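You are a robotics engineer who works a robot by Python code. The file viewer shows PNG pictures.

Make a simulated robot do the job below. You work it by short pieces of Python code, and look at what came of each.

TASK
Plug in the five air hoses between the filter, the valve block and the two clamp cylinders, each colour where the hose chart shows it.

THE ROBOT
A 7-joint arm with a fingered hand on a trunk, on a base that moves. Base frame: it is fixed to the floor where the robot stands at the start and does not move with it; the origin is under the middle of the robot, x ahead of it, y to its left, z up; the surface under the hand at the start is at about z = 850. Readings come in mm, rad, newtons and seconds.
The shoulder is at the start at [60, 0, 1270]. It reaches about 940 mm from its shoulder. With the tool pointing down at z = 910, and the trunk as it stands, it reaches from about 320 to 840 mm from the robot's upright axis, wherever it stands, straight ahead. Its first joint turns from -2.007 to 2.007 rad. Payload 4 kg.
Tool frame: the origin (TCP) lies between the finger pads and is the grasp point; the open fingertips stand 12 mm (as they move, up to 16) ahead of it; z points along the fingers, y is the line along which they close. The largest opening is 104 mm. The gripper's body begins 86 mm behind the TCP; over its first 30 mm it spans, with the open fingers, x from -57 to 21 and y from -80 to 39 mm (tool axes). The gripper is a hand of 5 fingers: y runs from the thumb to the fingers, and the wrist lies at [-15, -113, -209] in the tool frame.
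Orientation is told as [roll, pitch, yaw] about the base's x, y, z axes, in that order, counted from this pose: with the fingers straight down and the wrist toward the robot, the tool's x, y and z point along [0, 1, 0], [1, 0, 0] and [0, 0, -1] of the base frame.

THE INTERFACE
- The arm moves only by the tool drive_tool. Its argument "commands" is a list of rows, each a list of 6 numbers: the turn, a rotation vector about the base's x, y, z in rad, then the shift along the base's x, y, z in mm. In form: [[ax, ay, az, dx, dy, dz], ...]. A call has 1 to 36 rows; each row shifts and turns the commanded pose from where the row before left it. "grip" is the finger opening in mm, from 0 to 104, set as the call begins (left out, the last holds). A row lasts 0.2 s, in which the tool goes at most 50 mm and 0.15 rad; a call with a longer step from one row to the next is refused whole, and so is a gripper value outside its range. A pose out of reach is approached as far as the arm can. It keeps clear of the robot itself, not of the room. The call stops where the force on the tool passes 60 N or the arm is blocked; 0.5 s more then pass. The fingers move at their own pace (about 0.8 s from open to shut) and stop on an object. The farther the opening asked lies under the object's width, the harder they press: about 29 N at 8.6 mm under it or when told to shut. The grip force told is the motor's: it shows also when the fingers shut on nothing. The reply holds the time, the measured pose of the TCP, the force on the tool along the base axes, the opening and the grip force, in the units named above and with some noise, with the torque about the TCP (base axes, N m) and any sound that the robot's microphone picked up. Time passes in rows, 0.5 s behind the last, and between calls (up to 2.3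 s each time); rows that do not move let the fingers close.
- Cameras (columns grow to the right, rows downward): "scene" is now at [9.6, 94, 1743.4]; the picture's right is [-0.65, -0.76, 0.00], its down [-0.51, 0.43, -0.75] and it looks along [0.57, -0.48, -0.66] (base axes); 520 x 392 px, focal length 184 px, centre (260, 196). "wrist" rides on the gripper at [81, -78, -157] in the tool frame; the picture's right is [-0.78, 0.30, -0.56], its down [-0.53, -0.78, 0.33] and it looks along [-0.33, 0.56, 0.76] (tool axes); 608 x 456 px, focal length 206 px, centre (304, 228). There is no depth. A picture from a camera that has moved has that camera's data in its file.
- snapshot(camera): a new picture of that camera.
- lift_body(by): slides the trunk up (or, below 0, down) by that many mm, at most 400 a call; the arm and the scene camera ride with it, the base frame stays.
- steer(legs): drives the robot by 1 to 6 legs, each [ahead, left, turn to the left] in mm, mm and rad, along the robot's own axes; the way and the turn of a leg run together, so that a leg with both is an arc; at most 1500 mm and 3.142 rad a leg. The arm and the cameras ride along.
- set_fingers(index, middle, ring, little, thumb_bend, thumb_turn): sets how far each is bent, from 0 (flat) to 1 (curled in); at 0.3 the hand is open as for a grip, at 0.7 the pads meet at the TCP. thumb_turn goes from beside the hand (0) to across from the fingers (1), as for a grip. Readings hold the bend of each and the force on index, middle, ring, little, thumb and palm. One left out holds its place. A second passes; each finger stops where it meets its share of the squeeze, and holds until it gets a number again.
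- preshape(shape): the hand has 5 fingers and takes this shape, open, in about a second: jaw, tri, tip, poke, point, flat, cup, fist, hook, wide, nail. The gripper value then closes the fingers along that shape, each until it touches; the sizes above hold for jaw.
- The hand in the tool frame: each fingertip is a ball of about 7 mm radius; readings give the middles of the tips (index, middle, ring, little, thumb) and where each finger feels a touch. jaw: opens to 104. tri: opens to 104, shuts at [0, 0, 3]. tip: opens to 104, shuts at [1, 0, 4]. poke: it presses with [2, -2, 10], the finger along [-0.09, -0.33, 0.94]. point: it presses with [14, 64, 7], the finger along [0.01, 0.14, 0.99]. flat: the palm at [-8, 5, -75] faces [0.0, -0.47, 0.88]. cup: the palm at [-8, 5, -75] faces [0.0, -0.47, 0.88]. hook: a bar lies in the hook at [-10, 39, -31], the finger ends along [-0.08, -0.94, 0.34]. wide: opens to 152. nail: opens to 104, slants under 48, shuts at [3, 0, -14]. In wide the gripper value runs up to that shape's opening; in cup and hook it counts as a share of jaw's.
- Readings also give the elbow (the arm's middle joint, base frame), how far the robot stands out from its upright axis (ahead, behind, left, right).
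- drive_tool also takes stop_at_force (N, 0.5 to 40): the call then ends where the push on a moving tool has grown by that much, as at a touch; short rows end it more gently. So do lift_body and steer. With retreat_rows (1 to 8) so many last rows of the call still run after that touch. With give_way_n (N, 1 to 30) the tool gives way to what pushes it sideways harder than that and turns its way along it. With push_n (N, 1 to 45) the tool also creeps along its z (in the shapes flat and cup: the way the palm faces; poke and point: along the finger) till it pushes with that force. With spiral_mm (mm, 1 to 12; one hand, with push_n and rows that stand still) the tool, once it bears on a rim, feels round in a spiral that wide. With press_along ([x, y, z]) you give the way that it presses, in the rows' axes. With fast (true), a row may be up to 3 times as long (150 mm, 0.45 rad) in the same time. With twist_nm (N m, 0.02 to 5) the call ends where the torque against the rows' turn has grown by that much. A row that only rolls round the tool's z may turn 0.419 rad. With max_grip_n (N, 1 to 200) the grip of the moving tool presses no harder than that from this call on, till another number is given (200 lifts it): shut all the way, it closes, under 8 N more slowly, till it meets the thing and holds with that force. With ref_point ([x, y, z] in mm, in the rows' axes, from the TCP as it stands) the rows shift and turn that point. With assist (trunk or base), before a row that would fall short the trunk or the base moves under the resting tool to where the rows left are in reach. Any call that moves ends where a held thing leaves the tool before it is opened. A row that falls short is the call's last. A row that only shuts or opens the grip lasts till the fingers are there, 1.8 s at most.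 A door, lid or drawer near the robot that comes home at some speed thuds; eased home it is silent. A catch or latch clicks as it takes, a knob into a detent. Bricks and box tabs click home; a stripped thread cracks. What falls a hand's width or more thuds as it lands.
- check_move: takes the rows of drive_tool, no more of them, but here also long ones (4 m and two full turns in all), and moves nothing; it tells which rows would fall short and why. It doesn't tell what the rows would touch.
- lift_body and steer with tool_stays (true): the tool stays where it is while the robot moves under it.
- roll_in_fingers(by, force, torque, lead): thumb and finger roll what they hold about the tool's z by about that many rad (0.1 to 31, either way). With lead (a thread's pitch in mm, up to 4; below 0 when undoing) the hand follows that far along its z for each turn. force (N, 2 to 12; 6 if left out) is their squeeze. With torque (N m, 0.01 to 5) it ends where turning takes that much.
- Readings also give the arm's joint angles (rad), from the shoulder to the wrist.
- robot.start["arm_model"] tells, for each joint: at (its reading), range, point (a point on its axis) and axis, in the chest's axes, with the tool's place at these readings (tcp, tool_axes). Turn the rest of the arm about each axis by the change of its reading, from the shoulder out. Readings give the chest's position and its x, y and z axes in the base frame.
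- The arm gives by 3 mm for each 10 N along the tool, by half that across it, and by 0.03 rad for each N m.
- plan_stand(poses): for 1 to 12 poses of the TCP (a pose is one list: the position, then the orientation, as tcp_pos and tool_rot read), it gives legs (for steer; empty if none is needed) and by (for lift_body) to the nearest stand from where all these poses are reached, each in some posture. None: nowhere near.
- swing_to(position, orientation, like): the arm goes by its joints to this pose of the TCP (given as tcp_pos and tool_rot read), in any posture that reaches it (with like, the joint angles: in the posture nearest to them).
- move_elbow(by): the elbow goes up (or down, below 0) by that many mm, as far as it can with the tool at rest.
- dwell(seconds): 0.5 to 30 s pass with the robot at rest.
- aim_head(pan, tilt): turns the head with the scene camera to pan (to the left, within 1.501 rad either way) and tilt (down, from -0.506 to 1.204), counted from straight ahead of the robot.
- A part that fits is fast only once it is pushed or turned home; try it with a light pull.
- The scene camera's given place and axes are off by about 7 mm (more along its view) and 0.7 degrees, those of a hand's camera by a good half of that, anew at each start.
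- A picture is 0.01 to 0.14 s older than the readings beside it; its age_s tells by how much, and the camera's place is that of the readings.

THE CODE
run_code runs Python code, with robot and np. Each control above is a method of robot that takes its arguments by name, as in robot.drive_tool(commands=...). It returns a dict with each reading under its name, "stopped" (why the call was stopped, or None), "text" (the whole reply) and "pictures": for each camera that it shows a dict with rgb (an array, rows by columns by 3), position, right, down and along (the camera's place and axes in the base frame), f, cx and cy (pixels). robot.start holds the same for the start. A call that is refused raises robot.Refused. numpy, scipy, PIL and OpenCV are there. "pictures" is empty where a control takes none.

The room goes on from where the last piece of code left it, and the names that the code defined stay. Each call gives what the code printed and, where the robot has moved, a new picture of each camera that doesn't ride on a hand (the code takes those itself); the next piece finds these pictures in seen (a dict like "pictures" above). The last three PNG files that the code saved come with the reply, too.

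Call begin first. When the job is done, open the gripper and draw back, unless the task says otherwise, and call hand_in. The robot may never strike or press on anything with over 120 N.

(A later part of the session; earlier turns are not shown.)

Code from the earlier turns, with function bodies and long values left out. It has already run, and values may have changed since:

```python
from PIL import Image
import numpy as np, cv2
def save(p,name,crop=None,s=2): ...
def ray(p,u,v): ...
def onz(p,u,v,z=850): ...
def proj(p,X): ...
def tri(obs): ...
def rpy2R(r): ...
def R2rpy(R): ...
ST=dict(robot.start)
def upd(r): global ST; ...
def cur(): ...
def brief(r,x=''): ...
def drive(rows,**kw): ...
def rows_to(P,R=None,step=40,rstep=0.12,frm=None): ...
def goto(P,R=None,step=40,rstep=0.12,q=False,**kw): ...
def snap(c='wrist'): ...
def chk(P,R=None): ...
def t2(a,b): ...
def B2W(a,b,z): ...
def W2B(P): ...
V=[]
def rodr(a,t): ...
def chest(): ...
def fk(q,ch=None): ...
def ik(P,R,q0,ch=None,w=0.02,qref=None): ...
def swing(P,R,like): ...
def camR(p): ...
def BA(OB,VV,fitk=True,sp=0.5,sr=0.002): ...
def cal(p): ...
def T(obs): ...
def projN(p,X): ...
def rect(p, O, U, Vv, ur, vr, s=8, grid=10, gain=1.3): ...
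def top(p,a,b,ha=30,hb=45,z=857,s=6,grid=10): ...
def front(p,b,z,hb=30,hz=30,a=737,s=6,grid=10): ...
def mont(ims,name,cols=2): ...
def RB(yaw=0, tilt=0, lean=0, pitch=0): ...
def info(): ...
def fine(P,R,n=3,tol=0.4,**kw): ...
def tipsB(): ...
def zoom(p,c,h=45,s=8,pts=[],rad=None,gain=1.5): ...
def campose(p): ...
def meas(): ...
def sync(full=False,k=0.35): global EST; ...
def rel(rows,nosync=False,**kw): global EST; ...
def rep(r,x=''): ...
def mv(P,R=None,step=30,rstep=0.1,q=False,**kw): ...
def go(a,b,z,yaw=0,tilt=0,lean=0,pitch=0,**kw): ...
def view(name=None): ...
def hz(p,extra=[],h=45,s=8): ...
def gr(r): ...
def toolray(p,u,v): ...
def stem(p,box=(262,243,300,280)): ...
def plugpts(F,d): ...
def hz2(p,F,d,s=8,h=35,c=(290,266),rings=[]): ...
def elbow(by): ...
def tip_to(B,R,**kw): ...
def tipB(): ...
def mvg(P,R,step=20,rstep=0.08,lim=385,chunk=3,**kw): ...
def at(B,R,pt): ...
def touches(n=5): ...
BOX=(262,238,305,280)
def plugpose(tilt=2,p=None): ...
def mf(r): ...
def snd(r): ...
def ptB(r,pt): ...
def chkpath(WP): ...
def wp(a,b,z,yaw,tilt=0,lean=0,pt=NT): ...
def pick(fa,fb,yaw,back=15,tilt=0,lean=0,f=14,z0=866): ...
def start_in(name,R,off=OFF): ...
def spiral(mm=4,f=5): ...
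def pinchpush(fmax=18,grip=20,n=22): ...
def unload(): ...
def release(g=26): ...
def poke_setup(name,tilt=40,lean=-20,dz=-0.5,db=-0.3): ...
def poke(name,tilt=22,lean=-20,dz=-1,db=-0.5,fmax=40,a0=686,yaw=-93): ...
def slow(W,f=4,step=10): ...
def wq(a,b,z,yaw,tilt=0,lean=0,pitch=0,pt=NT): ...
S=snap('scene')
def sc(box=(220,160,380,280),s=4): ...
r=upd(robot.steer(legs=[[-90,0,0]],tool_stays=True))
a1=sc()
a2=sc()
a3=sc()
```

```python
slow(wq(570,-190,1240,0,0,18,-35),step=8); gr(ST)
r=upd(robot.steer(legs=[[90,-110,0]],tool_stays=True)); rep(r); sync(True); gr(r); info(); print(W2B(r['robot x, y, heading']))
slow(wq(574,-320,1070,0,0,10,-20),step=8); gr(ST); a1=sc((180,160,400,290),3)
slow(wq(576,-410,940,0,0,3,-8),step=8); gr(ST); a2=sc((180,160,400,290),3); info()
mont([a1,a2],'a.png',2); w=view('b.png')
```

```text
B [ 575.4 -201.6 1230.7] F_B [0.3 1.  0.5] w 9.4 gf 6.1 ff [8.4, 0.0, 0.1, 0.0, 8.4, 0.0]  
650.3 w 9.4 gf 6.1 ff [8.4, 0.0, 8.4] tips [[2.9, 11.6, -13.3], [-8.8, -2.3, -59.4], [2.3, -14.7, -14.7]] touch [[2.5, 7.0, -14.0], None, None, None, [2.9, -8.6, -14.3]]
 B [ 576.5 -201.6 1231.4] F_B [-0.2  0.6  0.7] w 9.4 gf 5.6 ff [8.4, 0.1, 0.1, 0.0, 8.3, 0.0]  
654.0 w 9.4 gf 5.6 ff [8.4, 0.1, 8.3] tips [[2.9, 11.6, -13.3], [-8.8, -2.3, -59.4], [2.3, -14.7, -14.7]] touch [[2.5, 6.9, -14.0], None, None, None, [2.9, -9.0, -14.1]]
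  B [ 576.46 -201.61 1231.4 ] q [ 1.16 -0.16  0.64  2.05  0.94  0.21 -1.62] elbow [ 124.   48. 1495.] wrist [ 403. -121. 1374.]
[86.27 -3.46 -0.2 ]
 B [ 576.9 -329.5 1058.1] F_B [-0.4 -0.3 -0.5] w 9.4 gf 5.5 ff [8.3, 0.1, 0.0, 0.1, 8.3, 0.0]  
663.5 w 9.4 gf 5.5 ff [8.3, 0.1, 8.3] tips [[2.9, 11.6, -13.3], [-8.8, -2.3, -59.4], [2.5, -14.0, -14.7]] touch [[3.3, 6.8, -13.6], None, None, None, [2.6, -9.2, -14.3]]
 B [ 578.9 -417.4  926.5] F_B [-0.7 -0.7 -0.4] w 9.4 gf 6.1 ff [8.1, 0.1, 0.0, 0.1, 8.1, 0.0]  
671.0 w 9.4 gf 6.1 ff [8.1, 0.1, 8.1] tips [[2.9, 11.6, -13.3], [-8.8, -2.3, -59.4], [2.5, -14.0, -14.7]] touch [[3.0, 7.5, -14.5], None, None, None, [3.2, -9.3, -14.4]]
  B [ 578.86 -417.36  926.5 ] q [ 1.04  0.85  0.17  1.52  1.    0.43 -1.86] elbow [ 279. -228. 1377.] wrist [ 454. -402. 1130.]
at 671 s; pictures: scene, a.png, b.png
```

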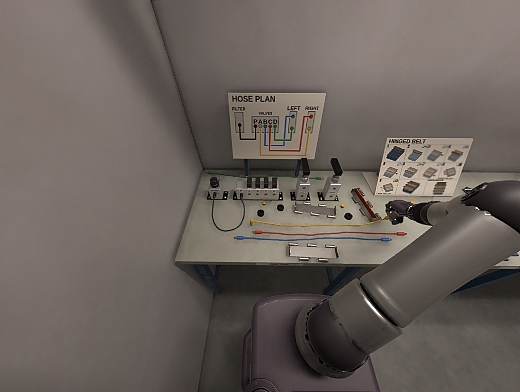

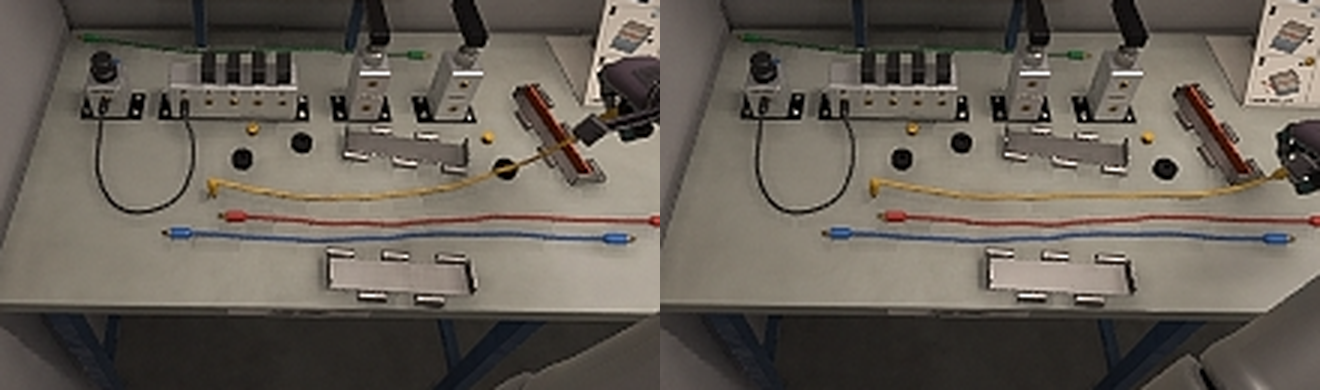

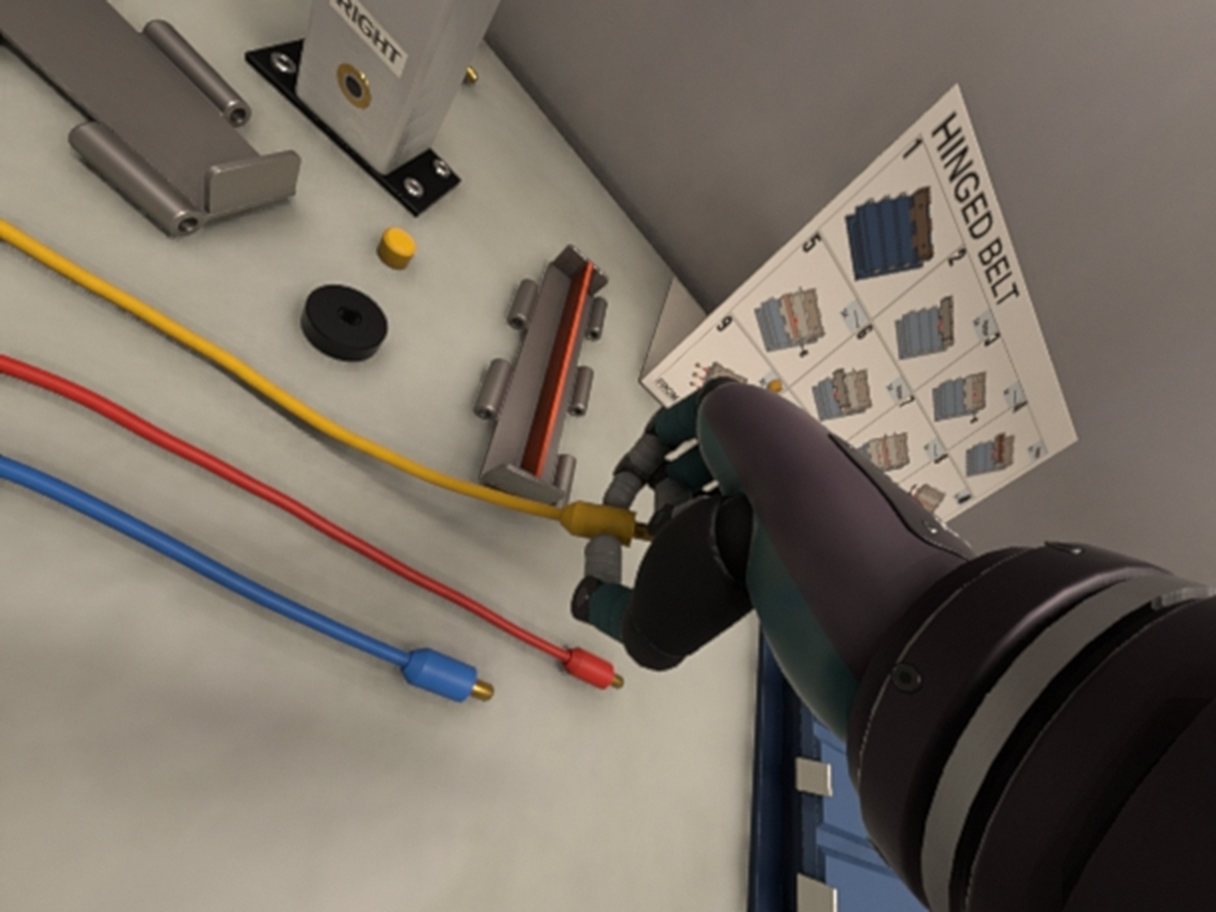

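```python
print(W2B(onz(cal(w),482/2,482/2,851)),W2B(onz(cal(w),560/2,502/2,851)))
r=mv(*wq(570,-425,874,0,0,0,-3),step=5,stop_at_force=2)
rel([[0]*6]*3,grip=26)
mv(*wq(570,-425,960,0,0,0,0),step=10); w=view('b.png')
r=upd(robot.lift_body(by=125,tool_stays=True)); rep(r); sync(True); info()
```

```text
[ 604.16 -378.3   851.  ] [ 623.62 -430.89  851.  ]
 B [ 571.5 -429.6  857.9] F_B [ 0.8 -0.2  0.6] w 9.4 gf 5.5 ff [7.7, 0.0, 0.0, 0.0, 7.7, 0.0]  
 B [ 570.9 -427.5  945.2] F_B [-0.6  0.8  0.5] w 26.4 gf 0.0 ff [0.0, 0.0, 0.1, 0.0, 0.1, 0.0]  
 B [ 572.1 -427.3  945. ] F_B [-0.3 -0.1 -0.6] w 26.4 gf 0.0 ff [0.1, 0.1, 0.0, 0.1, 0.0, 0.0]  
  B [ 572.06 -427.28  945.  ] q [ 1.03  1.13  0.11  1.32  0.97  0.53 -1.81] elbow [ 311. -274. 1423.] wrist [ 458. -442. 1155.]
at 682 s; pictures: scene, b.png
```

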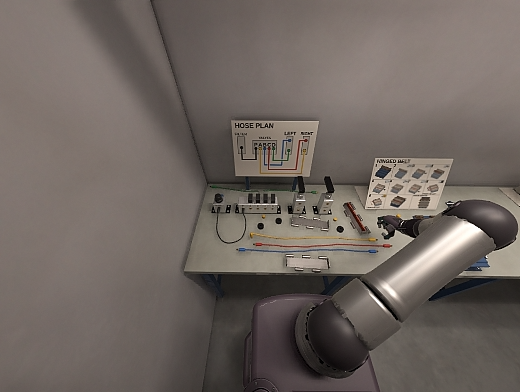

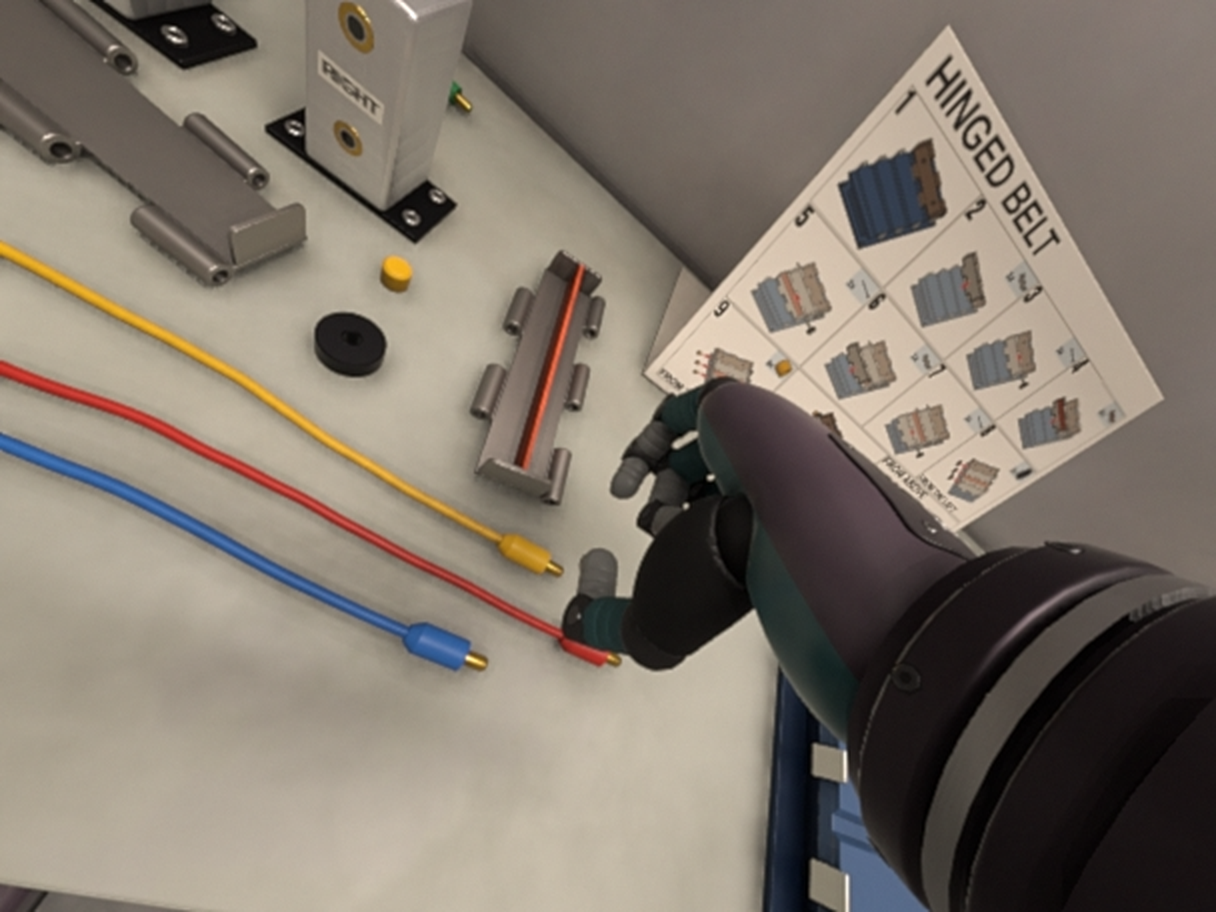

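```python
go(560,-350,1080,0,0,0,step=30)
r=upd(robot.steer(legs=[[0,125,0]])); sync(True); print(W2B(r['robot x, y, heading']))
P=B2W(570,120,1080); q,e=ik(P,RB(30),[0,.5,0,1.9,0,-0.1,-.5]); print(q,e)
mvg(B2W(570,0,1080),RB(10),step=30,chunk=8)
swing(P,RB(30),q); sync(True); info()
mvg(*wp(600,180,980,40),chunk=5)
w=view('b.png'); top(w,600,180,90,120,z=858.7,s=5,grid=10).save('a.png')
```

```text
B [ 560.3 -349.4 1081.2] F_B [ 0.9 -0.9  0.4] w 26.4 gf 0.1 ff [0.0, 0.1, 0.1, 0.0, 0.1, 0.0]  
[ 84.91 121.66  -0.2 ]
[ 0.94  0.65  0.85  2.12 -0.06  0.09 -0.78] 0.05736823986763316
 B [ 570.2   -0.1 1080. ] F_B [0.4 0.1 1.1] w 26.4 gf 0.1 ff [0.1, 0.0, 0.0, 0.1, 0.0, 0.0]  
  B [ 570.2    -0.05 1080.  ] q [ 0.88  0.54  0.47  2.09  1.28  0.16 -1.92] elbow [ 260.  -14. 1574.] wrist [ 460.  -33. 1288.]
 t 691.0 p [ 582.5   -0.3 1079.8] rot [0.001, 0.001, 0.314] F [0.4, -1.2, 0.7] T [0.02, -0.02, -0.02] w 26.4 gf 0.1 ff [0.0, 0.1, 0.0, 0.1, 0.1, 0.0]  
[0.93, 0.641, 0.834, 2.117, 0.056, 0.091, -0.887]
  B [ 570.01  119.99 1079.8 ] q [ 0.93  0.64  0.83  2.12  0.06  0.09 -0.89] elbow [ 271.  -40. 1556.] wrist [ 479.   50. 1289.]
 B [603.1 178.  965.5] F_B [ 0.2 -0.5  0. ] w 26.4 gf 0.0 ff [0.0, 0.1, 0.1, 0.0, 0.0, 0.1]  
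  B [603.15 177.99 965.5 ] q [ 0.64  1.01  0.66  1.95 -0.07 -0.08 -0.97] elbow [ 382.  -50. 1462.] wrist [ 524.   94. 1175.]
at 694 s; pictures: scene, b.png, a.png
```

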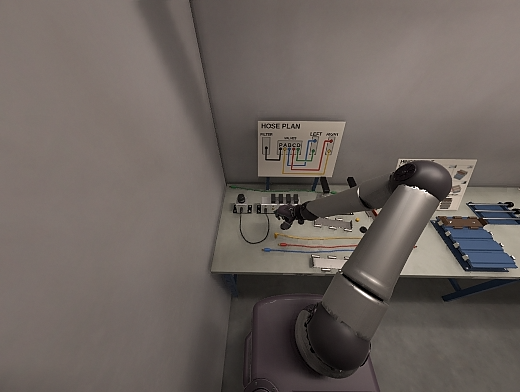

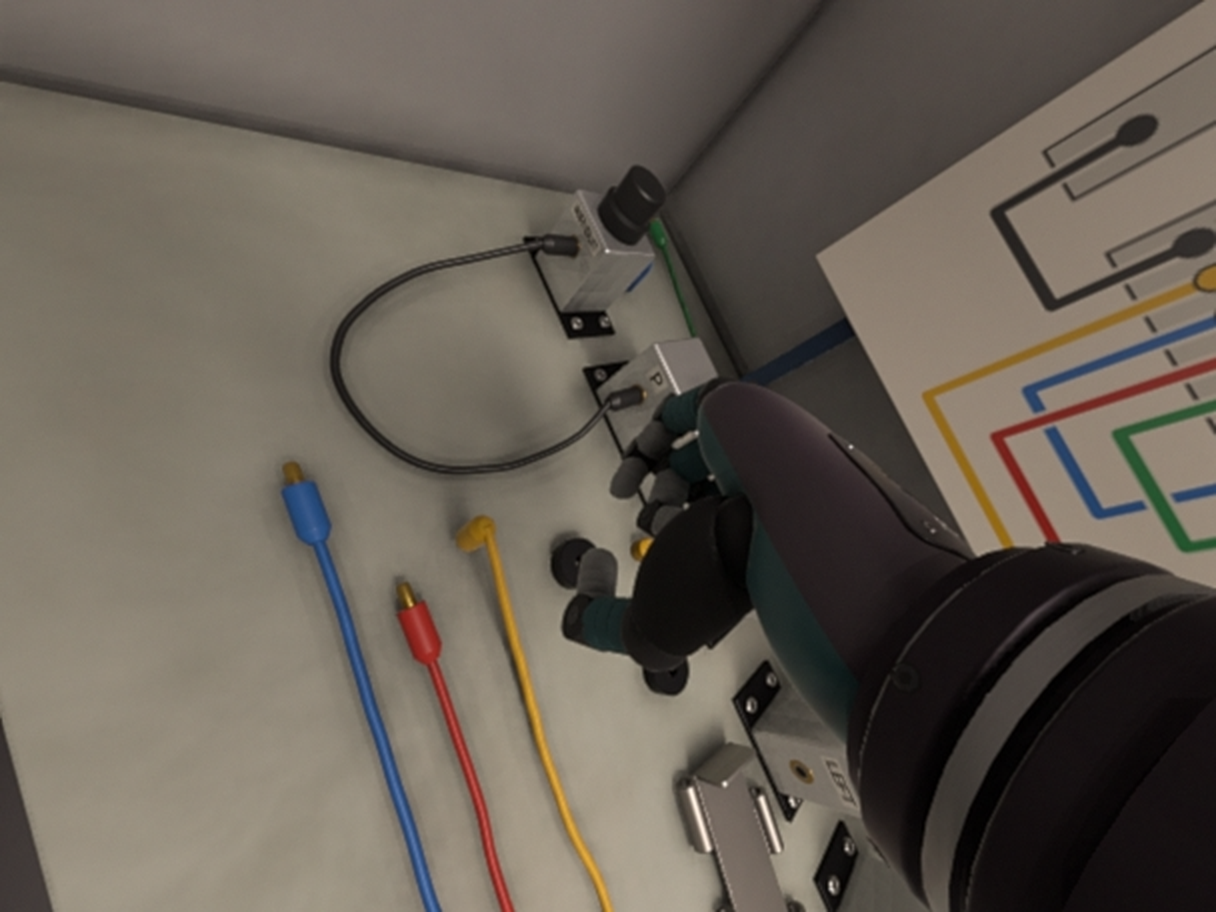

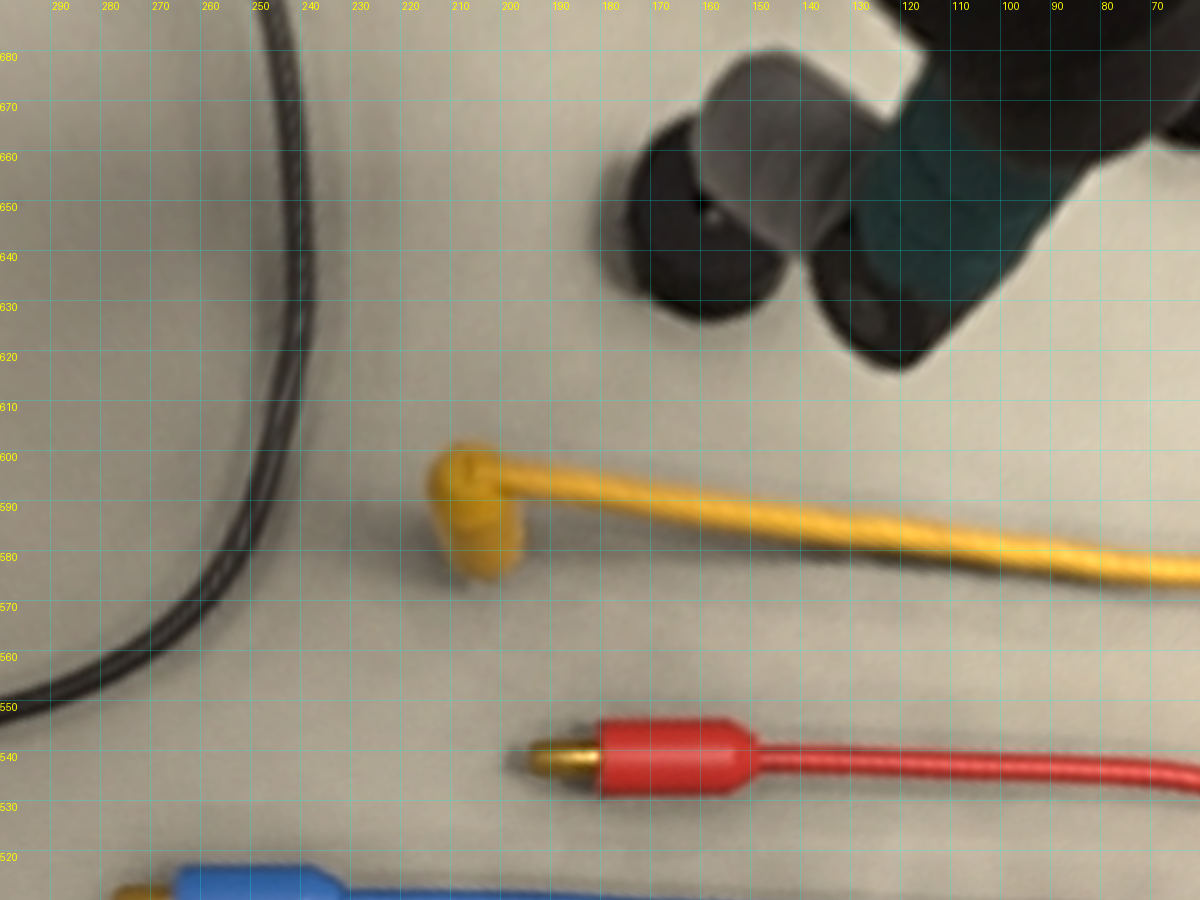

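```python
def pickhose(a,b,yaw,tilt=0,g=20):
    rel([[0]*6],grip=g)
    mv(*wp(a,b,880,yaw,tilt),step=10,q=True); mv(*wp(a,b,867,yaw,tilt),step=5,stop_at_force=3)
    r=rel([[0,0,0,0,0,-1]]*14,stop_at_force=3); rep(r); ims=[hz(view(),s=5)]
    r=rel([[0]*6]*6,grip=0,max_grip_n=6,push_n=3,press_along=[0,0,-1]); gr(r); ims.append(hz(view(),s=5))
    r=rel([[0,0,0,0,0,6]]*2+[[0]*6]); gr(r); ims.append(hz(view(),s=5)); mont(ims,'a.png',3)
mvg(*wp(578,95,900,-5),chunk=5)
w=view(); top(w,580,110,35,45,z=855,s=10,grid=5).save('b.png')
```

```text
B [579.7  91.7 888. ] F_B [-0.3  0.9  0. ] w 26.4 gf 0.1 ff [0.1, 0.0, 0.1, 0.1, 0.0, 0.0]  
  B [579.66  91.68 888.  ] q [ 0.59  1.16  0.48  2.04  0.3  -0.65 -0.73] elbow [ 413.  -54. 1414.] wrist [ 466.   86. 1096.]
at 698 s; pictures: scene, b.png
```

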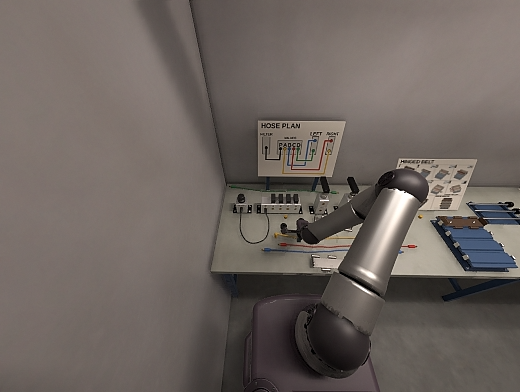

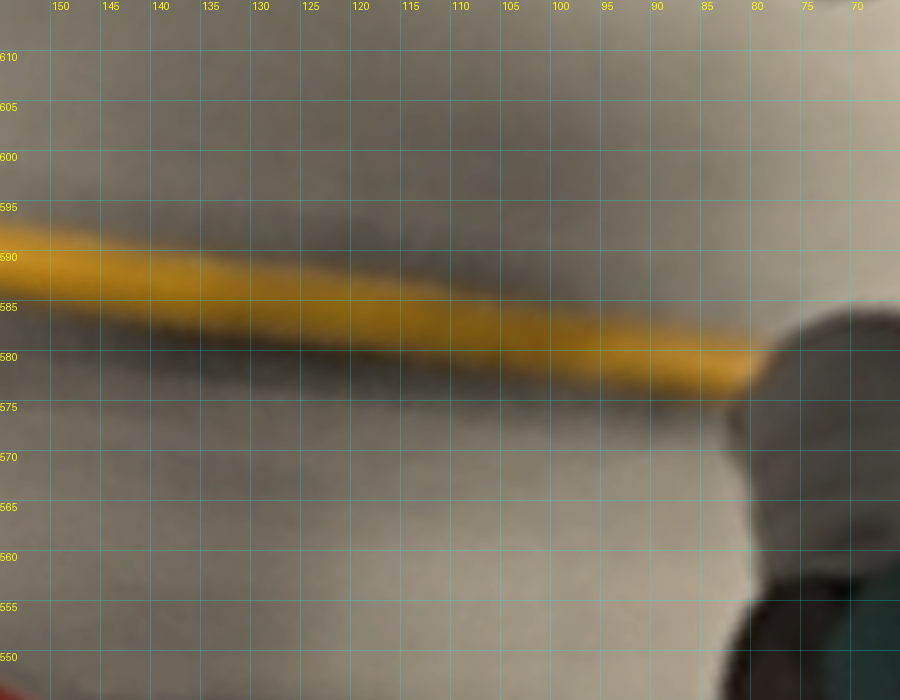

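```python
pickhose(577,80,-3)
mv(*wp(586,30,866,-3),step=5); w=view('b.png'); top(w,585,160,50,80,z=858.7,s=6,grid=10).save('c.png')
```

```text
B [576.9  77.  852.8] F_B [-0.6 -0.5 -0.1] w 20.5 gf 0.0 ff [0.0, 0.1, 0.0, 0.0, 0.0, 0.0]  
 B [577.   77.4 844. ] F_B [-0.1  1.1  2.1] w 20.3 gf 0.0 ff [0.0, 0.0, 0.0, 0.0, 0.0, 0.1] STOP: stopped in row 11: the force on the tool changed by as much as was asked; the commanded pose now lies on the row's line, as far along as the tool got 
707.6 w 0.3 gf 6.1 ff [3.0, 0.1, 0.0] tips [[4.2, 5.1, -14.6], [-8.1, -2.3, -59.3], [2.7, -11.8, -14.5]] touch [[7.7, 7.9, -7.1], None, None, None, None]
708.9 w 0.2 gf 6.1 ff [0.1, 0.1, 0.0] tips [[4.3, 4.7, -12.3], [-8.1, -2.3, -59.3], [2.7, -11.8, -14.5]] touch None
 B [586.1  26.3 851.2] F_B [ 0.7 -0.1  1.1] w 0.2 gf 5.5 ff [0.0, 0.1, 0.0, 0.0, 0.0, 0.0]
at 713 s; pictures: scene, a.png, b.png, c.png
```

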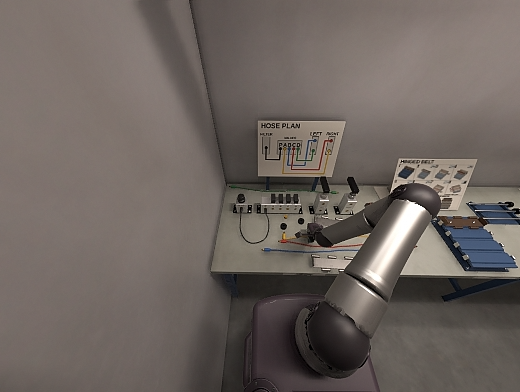

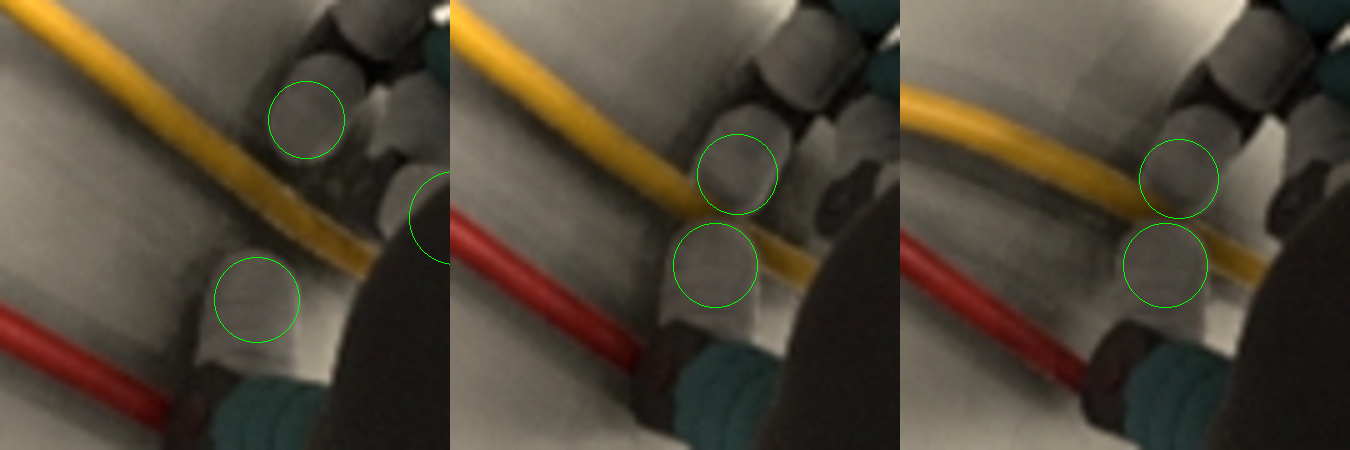

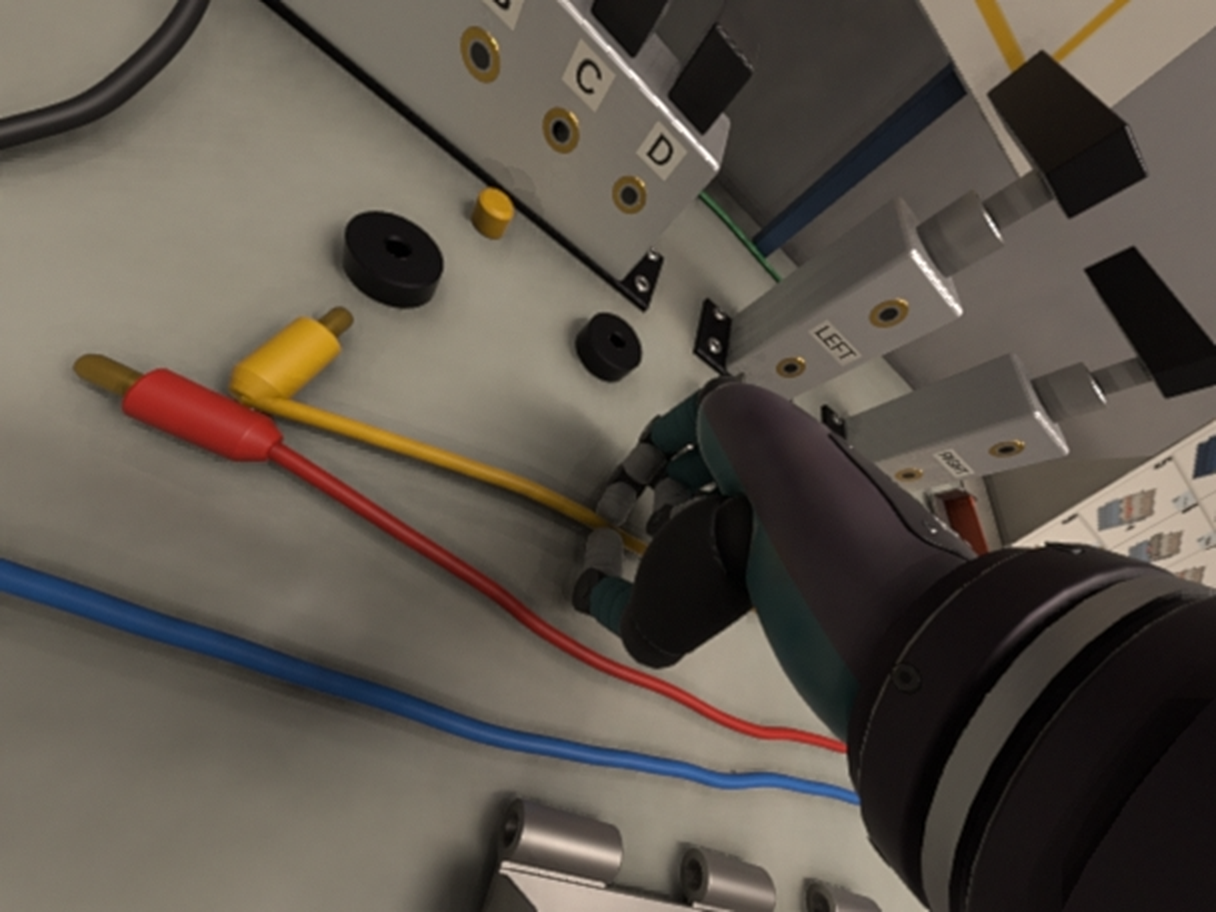

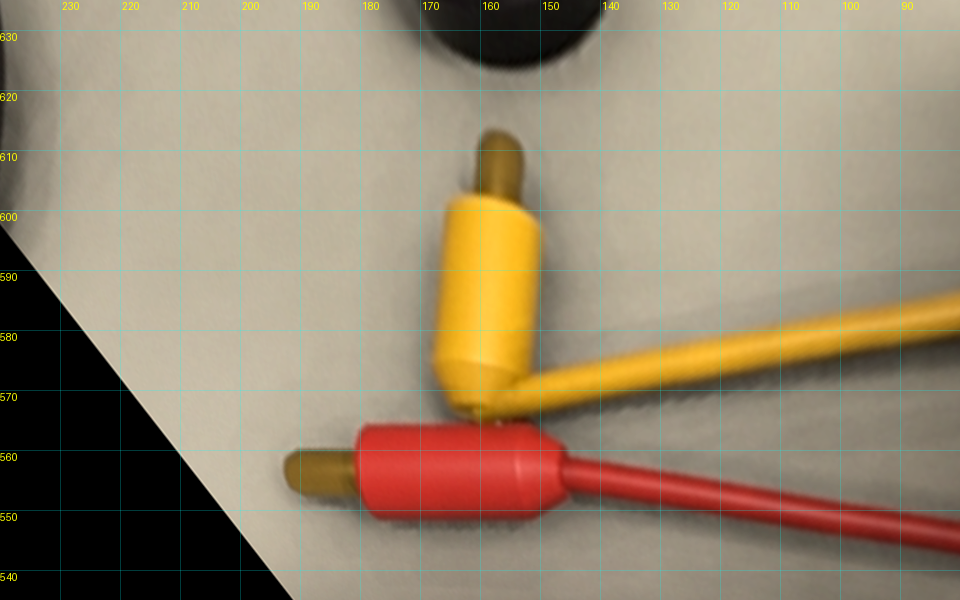

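```python
mv(*wp(582,30,862,-3),step=5,q=True); rel([[0]*6]*3,grip=18)
mv(*wp(582,30,930,-3),step=10); rel([[0]*6],grip=28)
chkpath([wp(585,120,960,-45),wp(588,159,900,-93),wp(588,159,858,-93),wp(590,200,1000,-90,0,-30),wp(720,216,900,-90,0,-30)])
mvg(*wp(585,120,960,-45),chunk=5); mvg(*wp(588,159,895,-93),chunk=5)
w=view('b.png'); top(w,588,159,35,45,z=858.7,s=10,grid=5).save('a.png')
```

```text
B [582.5  27.3 915.7] F_B [0.2 0.  0.8] w 18.5 gf 0.1 ff [0.0, 0.0, 0.0, 0.0, 0.0, 0.1]  
9 every row is in reach
 B [583.8 117.5 944. ] F_B [0.8 0.1 0.5] w 27.6 gf 0.1 ff [0.0, 0.1, 0.1, 0.0, 0.1, 0.0]  
  B [583.82 117.49 944.  ] q [ 0.28  0.98  0.51  2.02  1.18 -0.9  -0.56] elbow [ 426.   48. 1470.] wrist [ 491.  187. 1154.]
 B [583.4 158.4 880.2] F_B [ 0.1 -0.7  0.7] w 27.6 gf 0.1 ff [0.0, 0.1, 0.0, 0.0, 0.0, 0.0]  
  B [583.37 158.38 880.2 ] q [ 0.11  1.28  0.58  1.59  1.77 -1.25 -0.26] elbow [ 479.   89. 1371.] wrist [ 574.  275. 1089.]
at 727 s; pictures: scene, b.png, a.png
```

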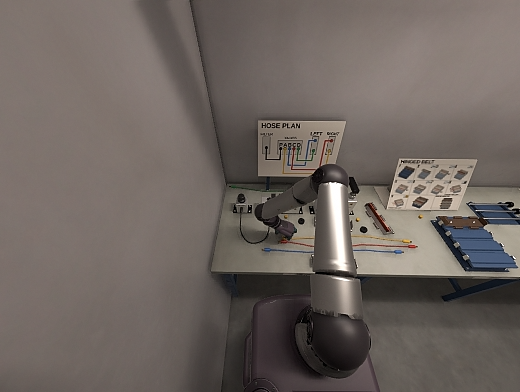

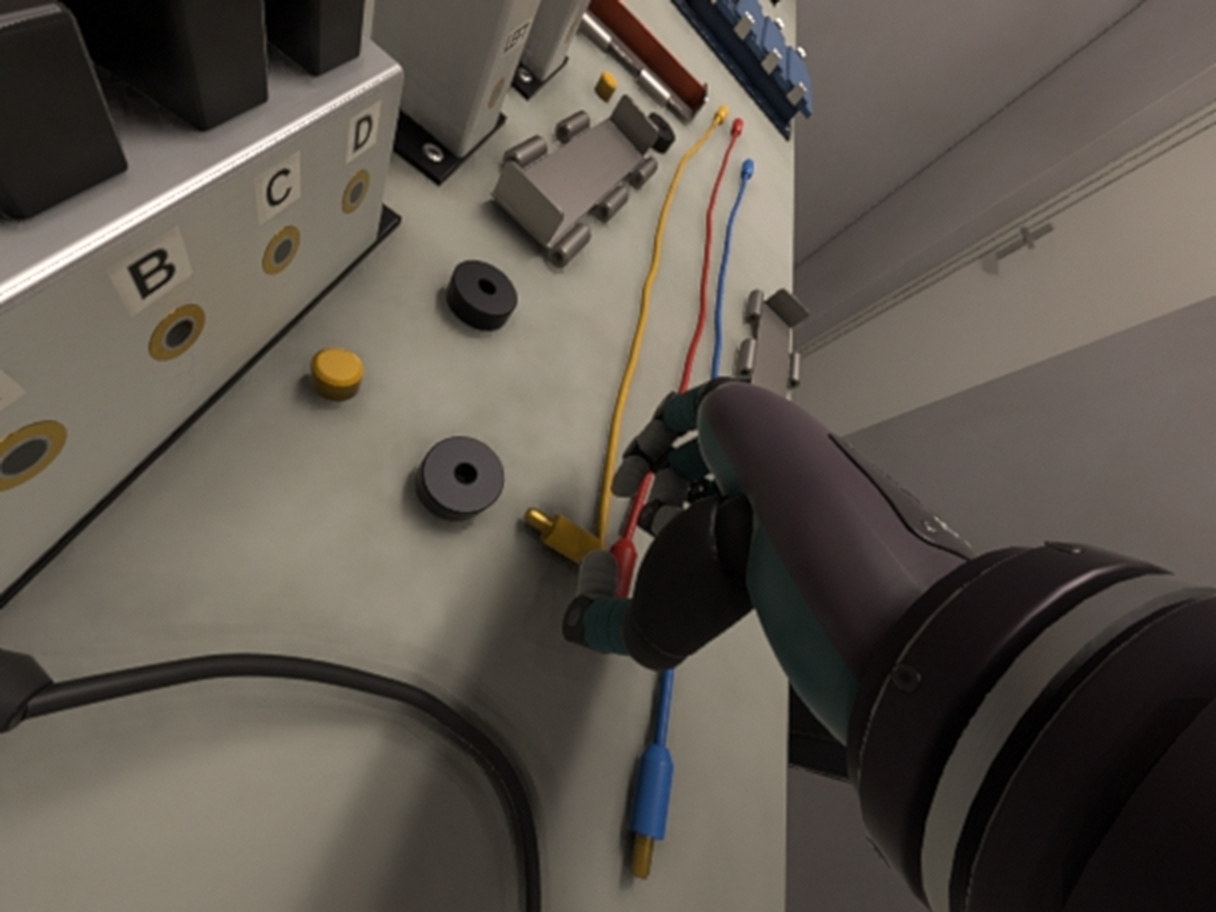

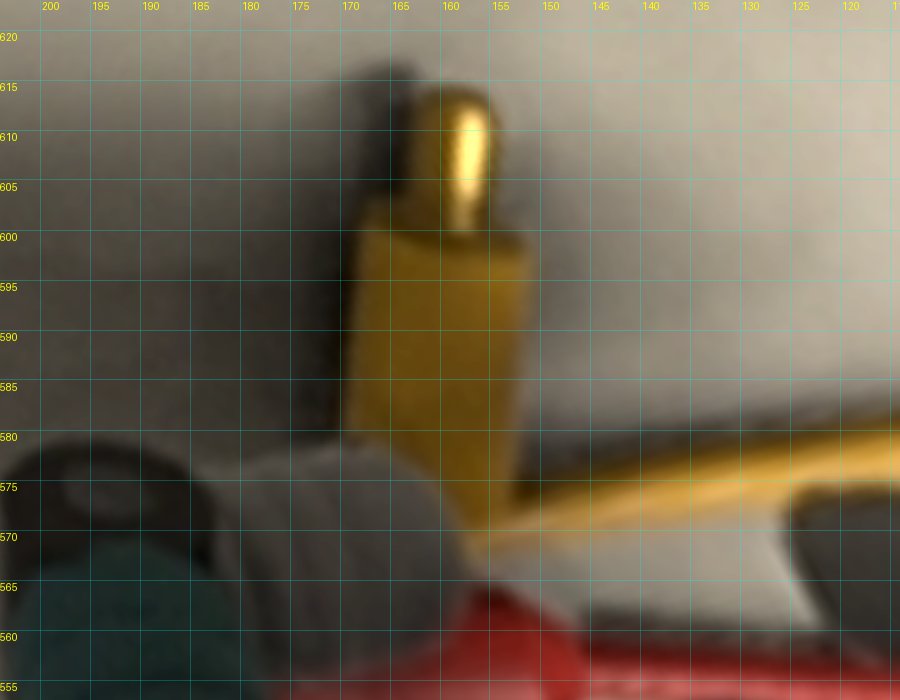

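```python
pick(600.3,159.5,-94.5,back=13); wa=V[-1]; info()
```

```text
B [584.2 160.  851.6] F_B [ 0.3 -0.4 -0.1] w 27.6 gf 0.0 ff [0.1, 0.0, 0.1, 0.0, 0.1, 0.0]  
 B [585.8 160.2 843.6] F_B [-0.1 -0.   1.2] w 27.3 gf 0.1 ff [1.3, 0.0, 0.0, 0.0, 0.0, 0.0] STOP: stopped in row 12: the force on the tool changed by as much as was asked; the commanded pose now lies on the row's line, as far along as the tool got 
[[585.9  138.69 857.34]
 [588.92 182.39 858.35]]
735.5 w 11.0 gf 5.2 ff [7.6, 0.0, 5.1] tips [[4.5, 11.4, -13.8], [-9.1, -3.2, -57.0], [3.6, -14.5, -14.7]] touch [[4.8, 9.8, -11.9], None, None, None, [3.4, -8.9, -14.3]]
736.7 w 10.7 gf 4.9 ff [4.4, 0.0, 4.4] tips [[4.3, 11.6, -13.1], [-9.1, -3.2, -57.0], [3.6, -14.5, -14.7]] touch [[4.5, 7.1, -12.4], None, None, None, [2.5, -8.2, -15.5]]
737.4 w 10.1 gf 14.1 ff [13.0, 0.0, 12.7] tips [[2.8, 10.4, -14.2], [-9.1, -2.6, -58.0], [3.4, -14.2, -15.9]] touch [[2.8, 7.4, -13.6], None, None, None, [2.9, -8.9, -14.7]]
stem (array([294.52, 254.5 ]), np.float64(299.25))
  B [585.4  159.42 853.5 ] q [ 0.1   1.35  0.56  1.53  1.76 -1.23 -0.24] elbow [ 484.   97. 1349.] wrist [ 579.  275. 1064.]
at 738 s; pictures: scene, a.png
```

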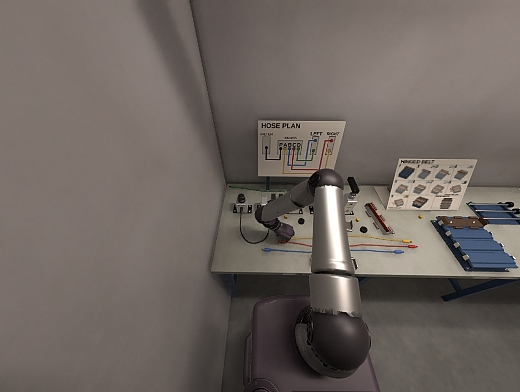

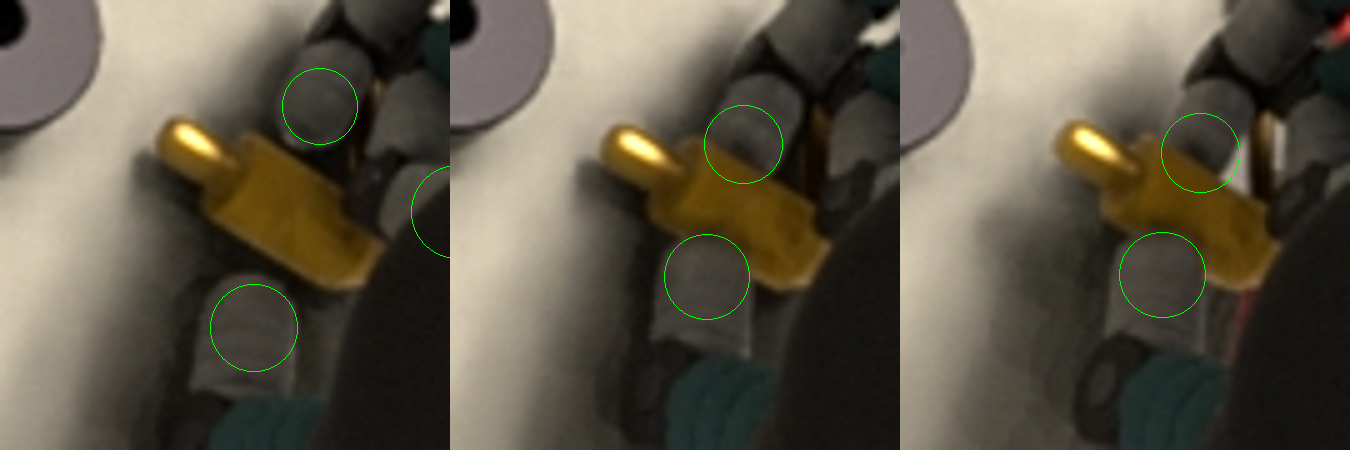

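```python
mv(*wp(583,175,920,-92,0,-10),step=10,q=True)
mvg(*wp(560,300,1020,-90,0,-25),step=12,chunk=6); gr(ST)
mvg(*wp(565,250,950,-90,0,-30),step=12,chunk=6); view('b.png')
mvg(*wp(670,217,903,-90,0,-30),step=10,chunk=6); gr(ST); w=view('c.png')
mont([zoom(p,(297,260),28,9,gain=1.6) for p in (wa,w)],'a.png',2)
```

```text
B [ 556.8  306.4 1007.3] F_B [-0.3 -0.1  0.1] w 10.0 gf 13.7 ff [13.7, 0.0, 0.1, 0.0, 13.5, 0.1]  
  B [ 556.83  306.39 1007.3 ] q [ 0.23  1.03  0.94  1.77  2.01 -1.13 -0.34] elbow [ 438.   58. 1455.] wrist [ 542.  321. 1244.]
744.3 w 10.0 gf 13.7 ff [13.7, 0.0, 13.5] tips [[2.8, 10.4, -14.2], [-9.6, -1.5, -59.5], [2.9, -13.6, -14.8]] touch [[3.5, 6.0, -13.9], None, None, None, [3.6, -8.5, -15.0]]
 B [561.1 256.3 936.3] F_B [ 0.4  0.7 -0.2] w 10.0 gf 13.7 ff [13.8, 0.1, 0.1, 0.0, 14.0, 0.1]  
  B [561.07 256.29 936.3 ] q [ 0.35  1.15  0.84  1.81  1.86 -0.92 -0.37] elbow [ 444.   17. 1417.] wrist [ 546.  251. 1174.]
 B [667.4 224.2 888.3] F_B [-0.5  0.2  0.5] w 9.9 gf 13.7 ff [13.5, 0.1, 0.1, 0.0, 13.4, 0.0]  
  B [667.38 224.25 888.3 ] q [ 0.34  1.35  0.81  1.4   1.91 -0.98 -0.67] elbow [ 470.   15. 1348.] wrist [ 652.  218. 1128.]
752.1 w 9.9 gf 13.7 ff [13.5, 0.1, 13.4] tips [[2.8, 10.4, -14.2], [-9.6, -1.5, -59.5], [3.5, -13.2, -15.8]] touch [[2.1, 7.4, -14.5], None, None, None, [2.9, -9.0, -15.6]]
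at 753 s; pictures: scene, b.png, c.png, a.png
```

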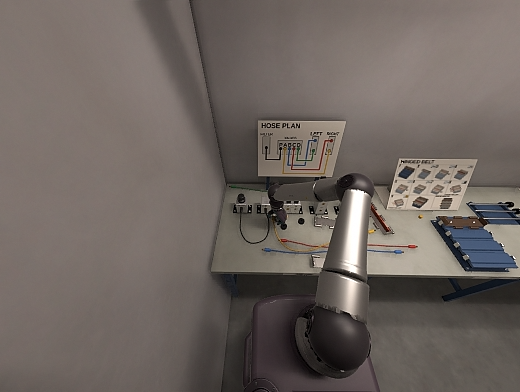

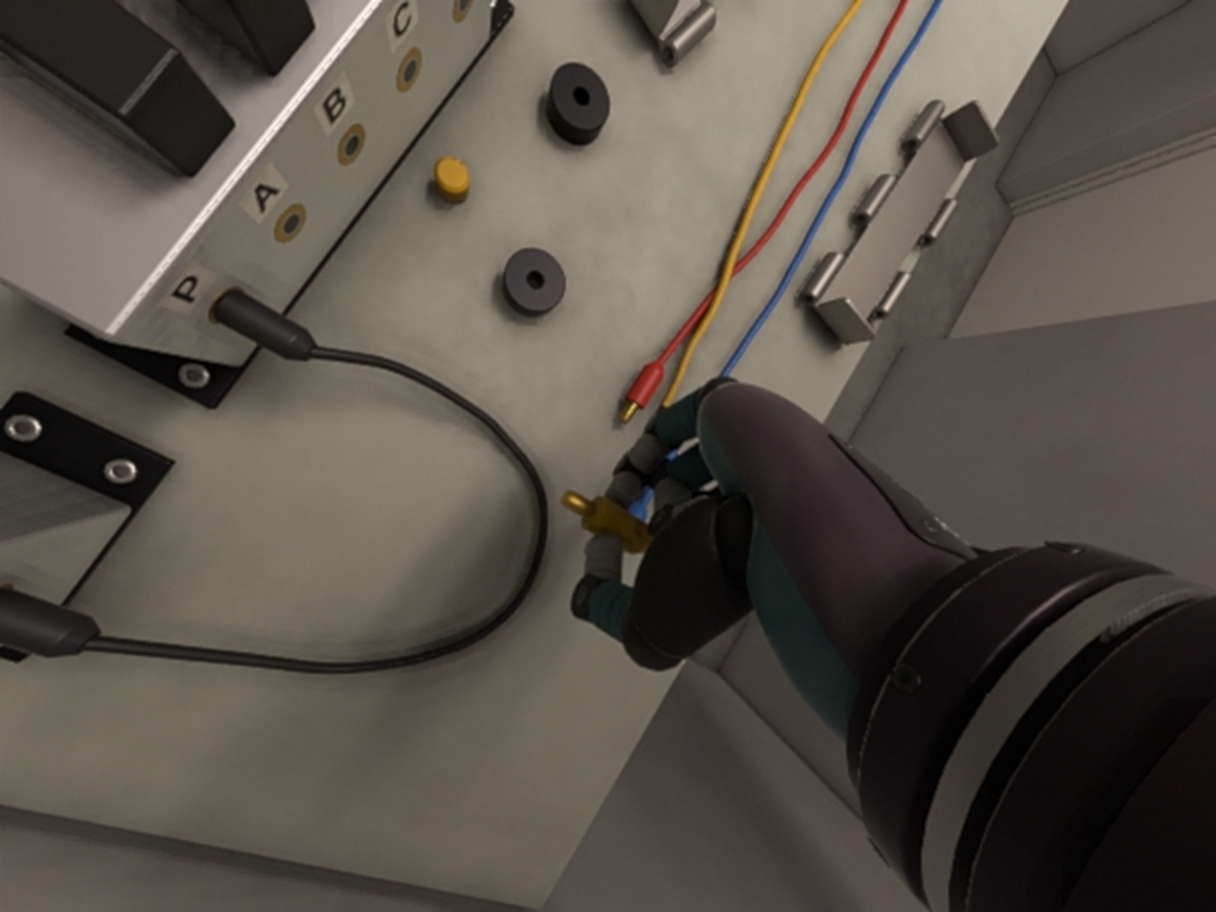

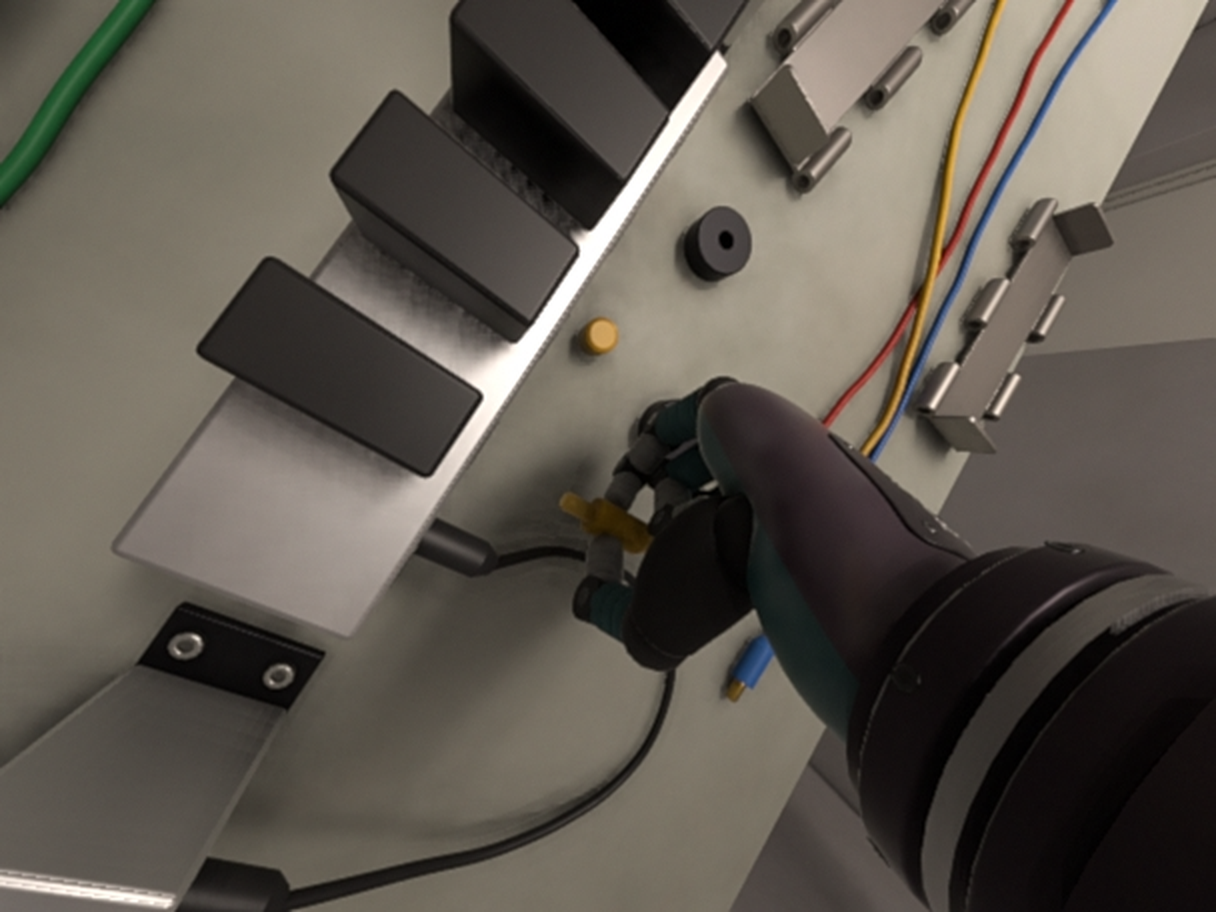

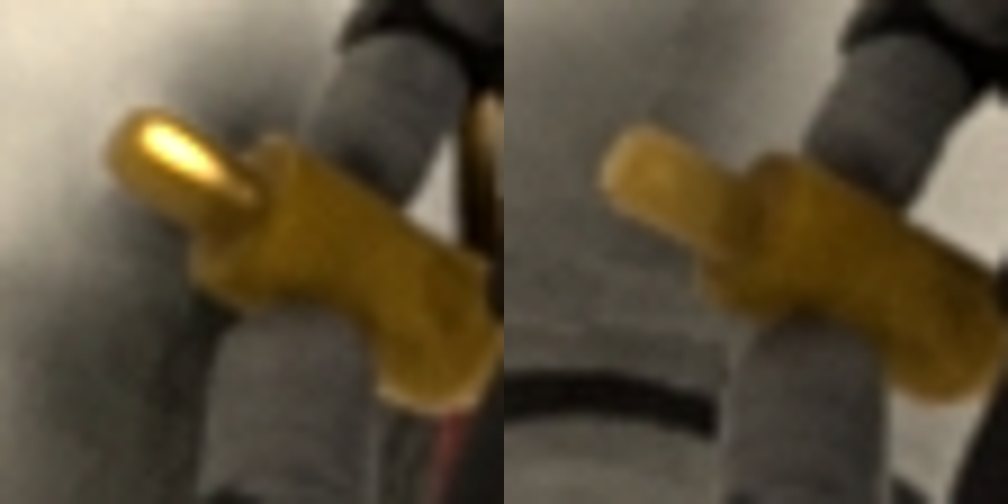

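```python
def plugpose(tilt=0,c=None):
    t=touches(); p=view()
    if c is None: c,area=stem(p,BOX)
    o,d=toolray(p,*c); mid=t.mean(0)
    z=mid[2]+20*np.sin(np.radians(tilt)); X=o+d*(z-o[2])/d[2]
    ax=(X-mid)/np.linalg.norm(X-mid)
    print('touch',t.round(1).tolist(),'stem px',c,'X',X,'dist',np.linalg.norm(X-mid),'ax',ax)
    return mid,X,ax,p
mid,X,ax,p=plugpose(0,(287.8,253.1)); tipT=X+7*ax
hz2(p,tipT-14*ax,ax,c=(295,258),s=10).save('a.png')
Rins=RB(-90,0,-27,4)
r=start_in('A',Rins,np.array([0,0.6,1.0])); print(W2B(r['ft_torque']))
w=view('b.png')
```

```text
touch [[2.9, 6.7, -14.2], [2.2, -8.9, -14.5]] stem px (287.8, 253.1) X [ 21.95  -3.3  -14.32] dist 19.510611937565546 ax [ 0.99 -0.11  0.  ]
 B [700.8 219.5 882.5] F_B [ 0.9  0.1 -0.2] w 9.7 gf 14.5 ff [13.5, 0.0, 0.1, 0.1, 13.4, 0.0]  
 B [709.2 218.3 883.6] F_B [-0.9  0.5 -0.3] w 9.7 gf 13.8 ff [13.0, 0.0, 0.0, 0.1, 13.2, 0.0] STOP: stopped in row 10: the force on the tool changed by as much as was asked; the commanded pose now lies on the row's line, as far along as the tool got 
tip [736.84 214.86 899.38] aim [736.2  216.45 900.85]
[ 0.   -0.01  0.  ]
at 760 s; pictures: scene, a.png, b.png
```

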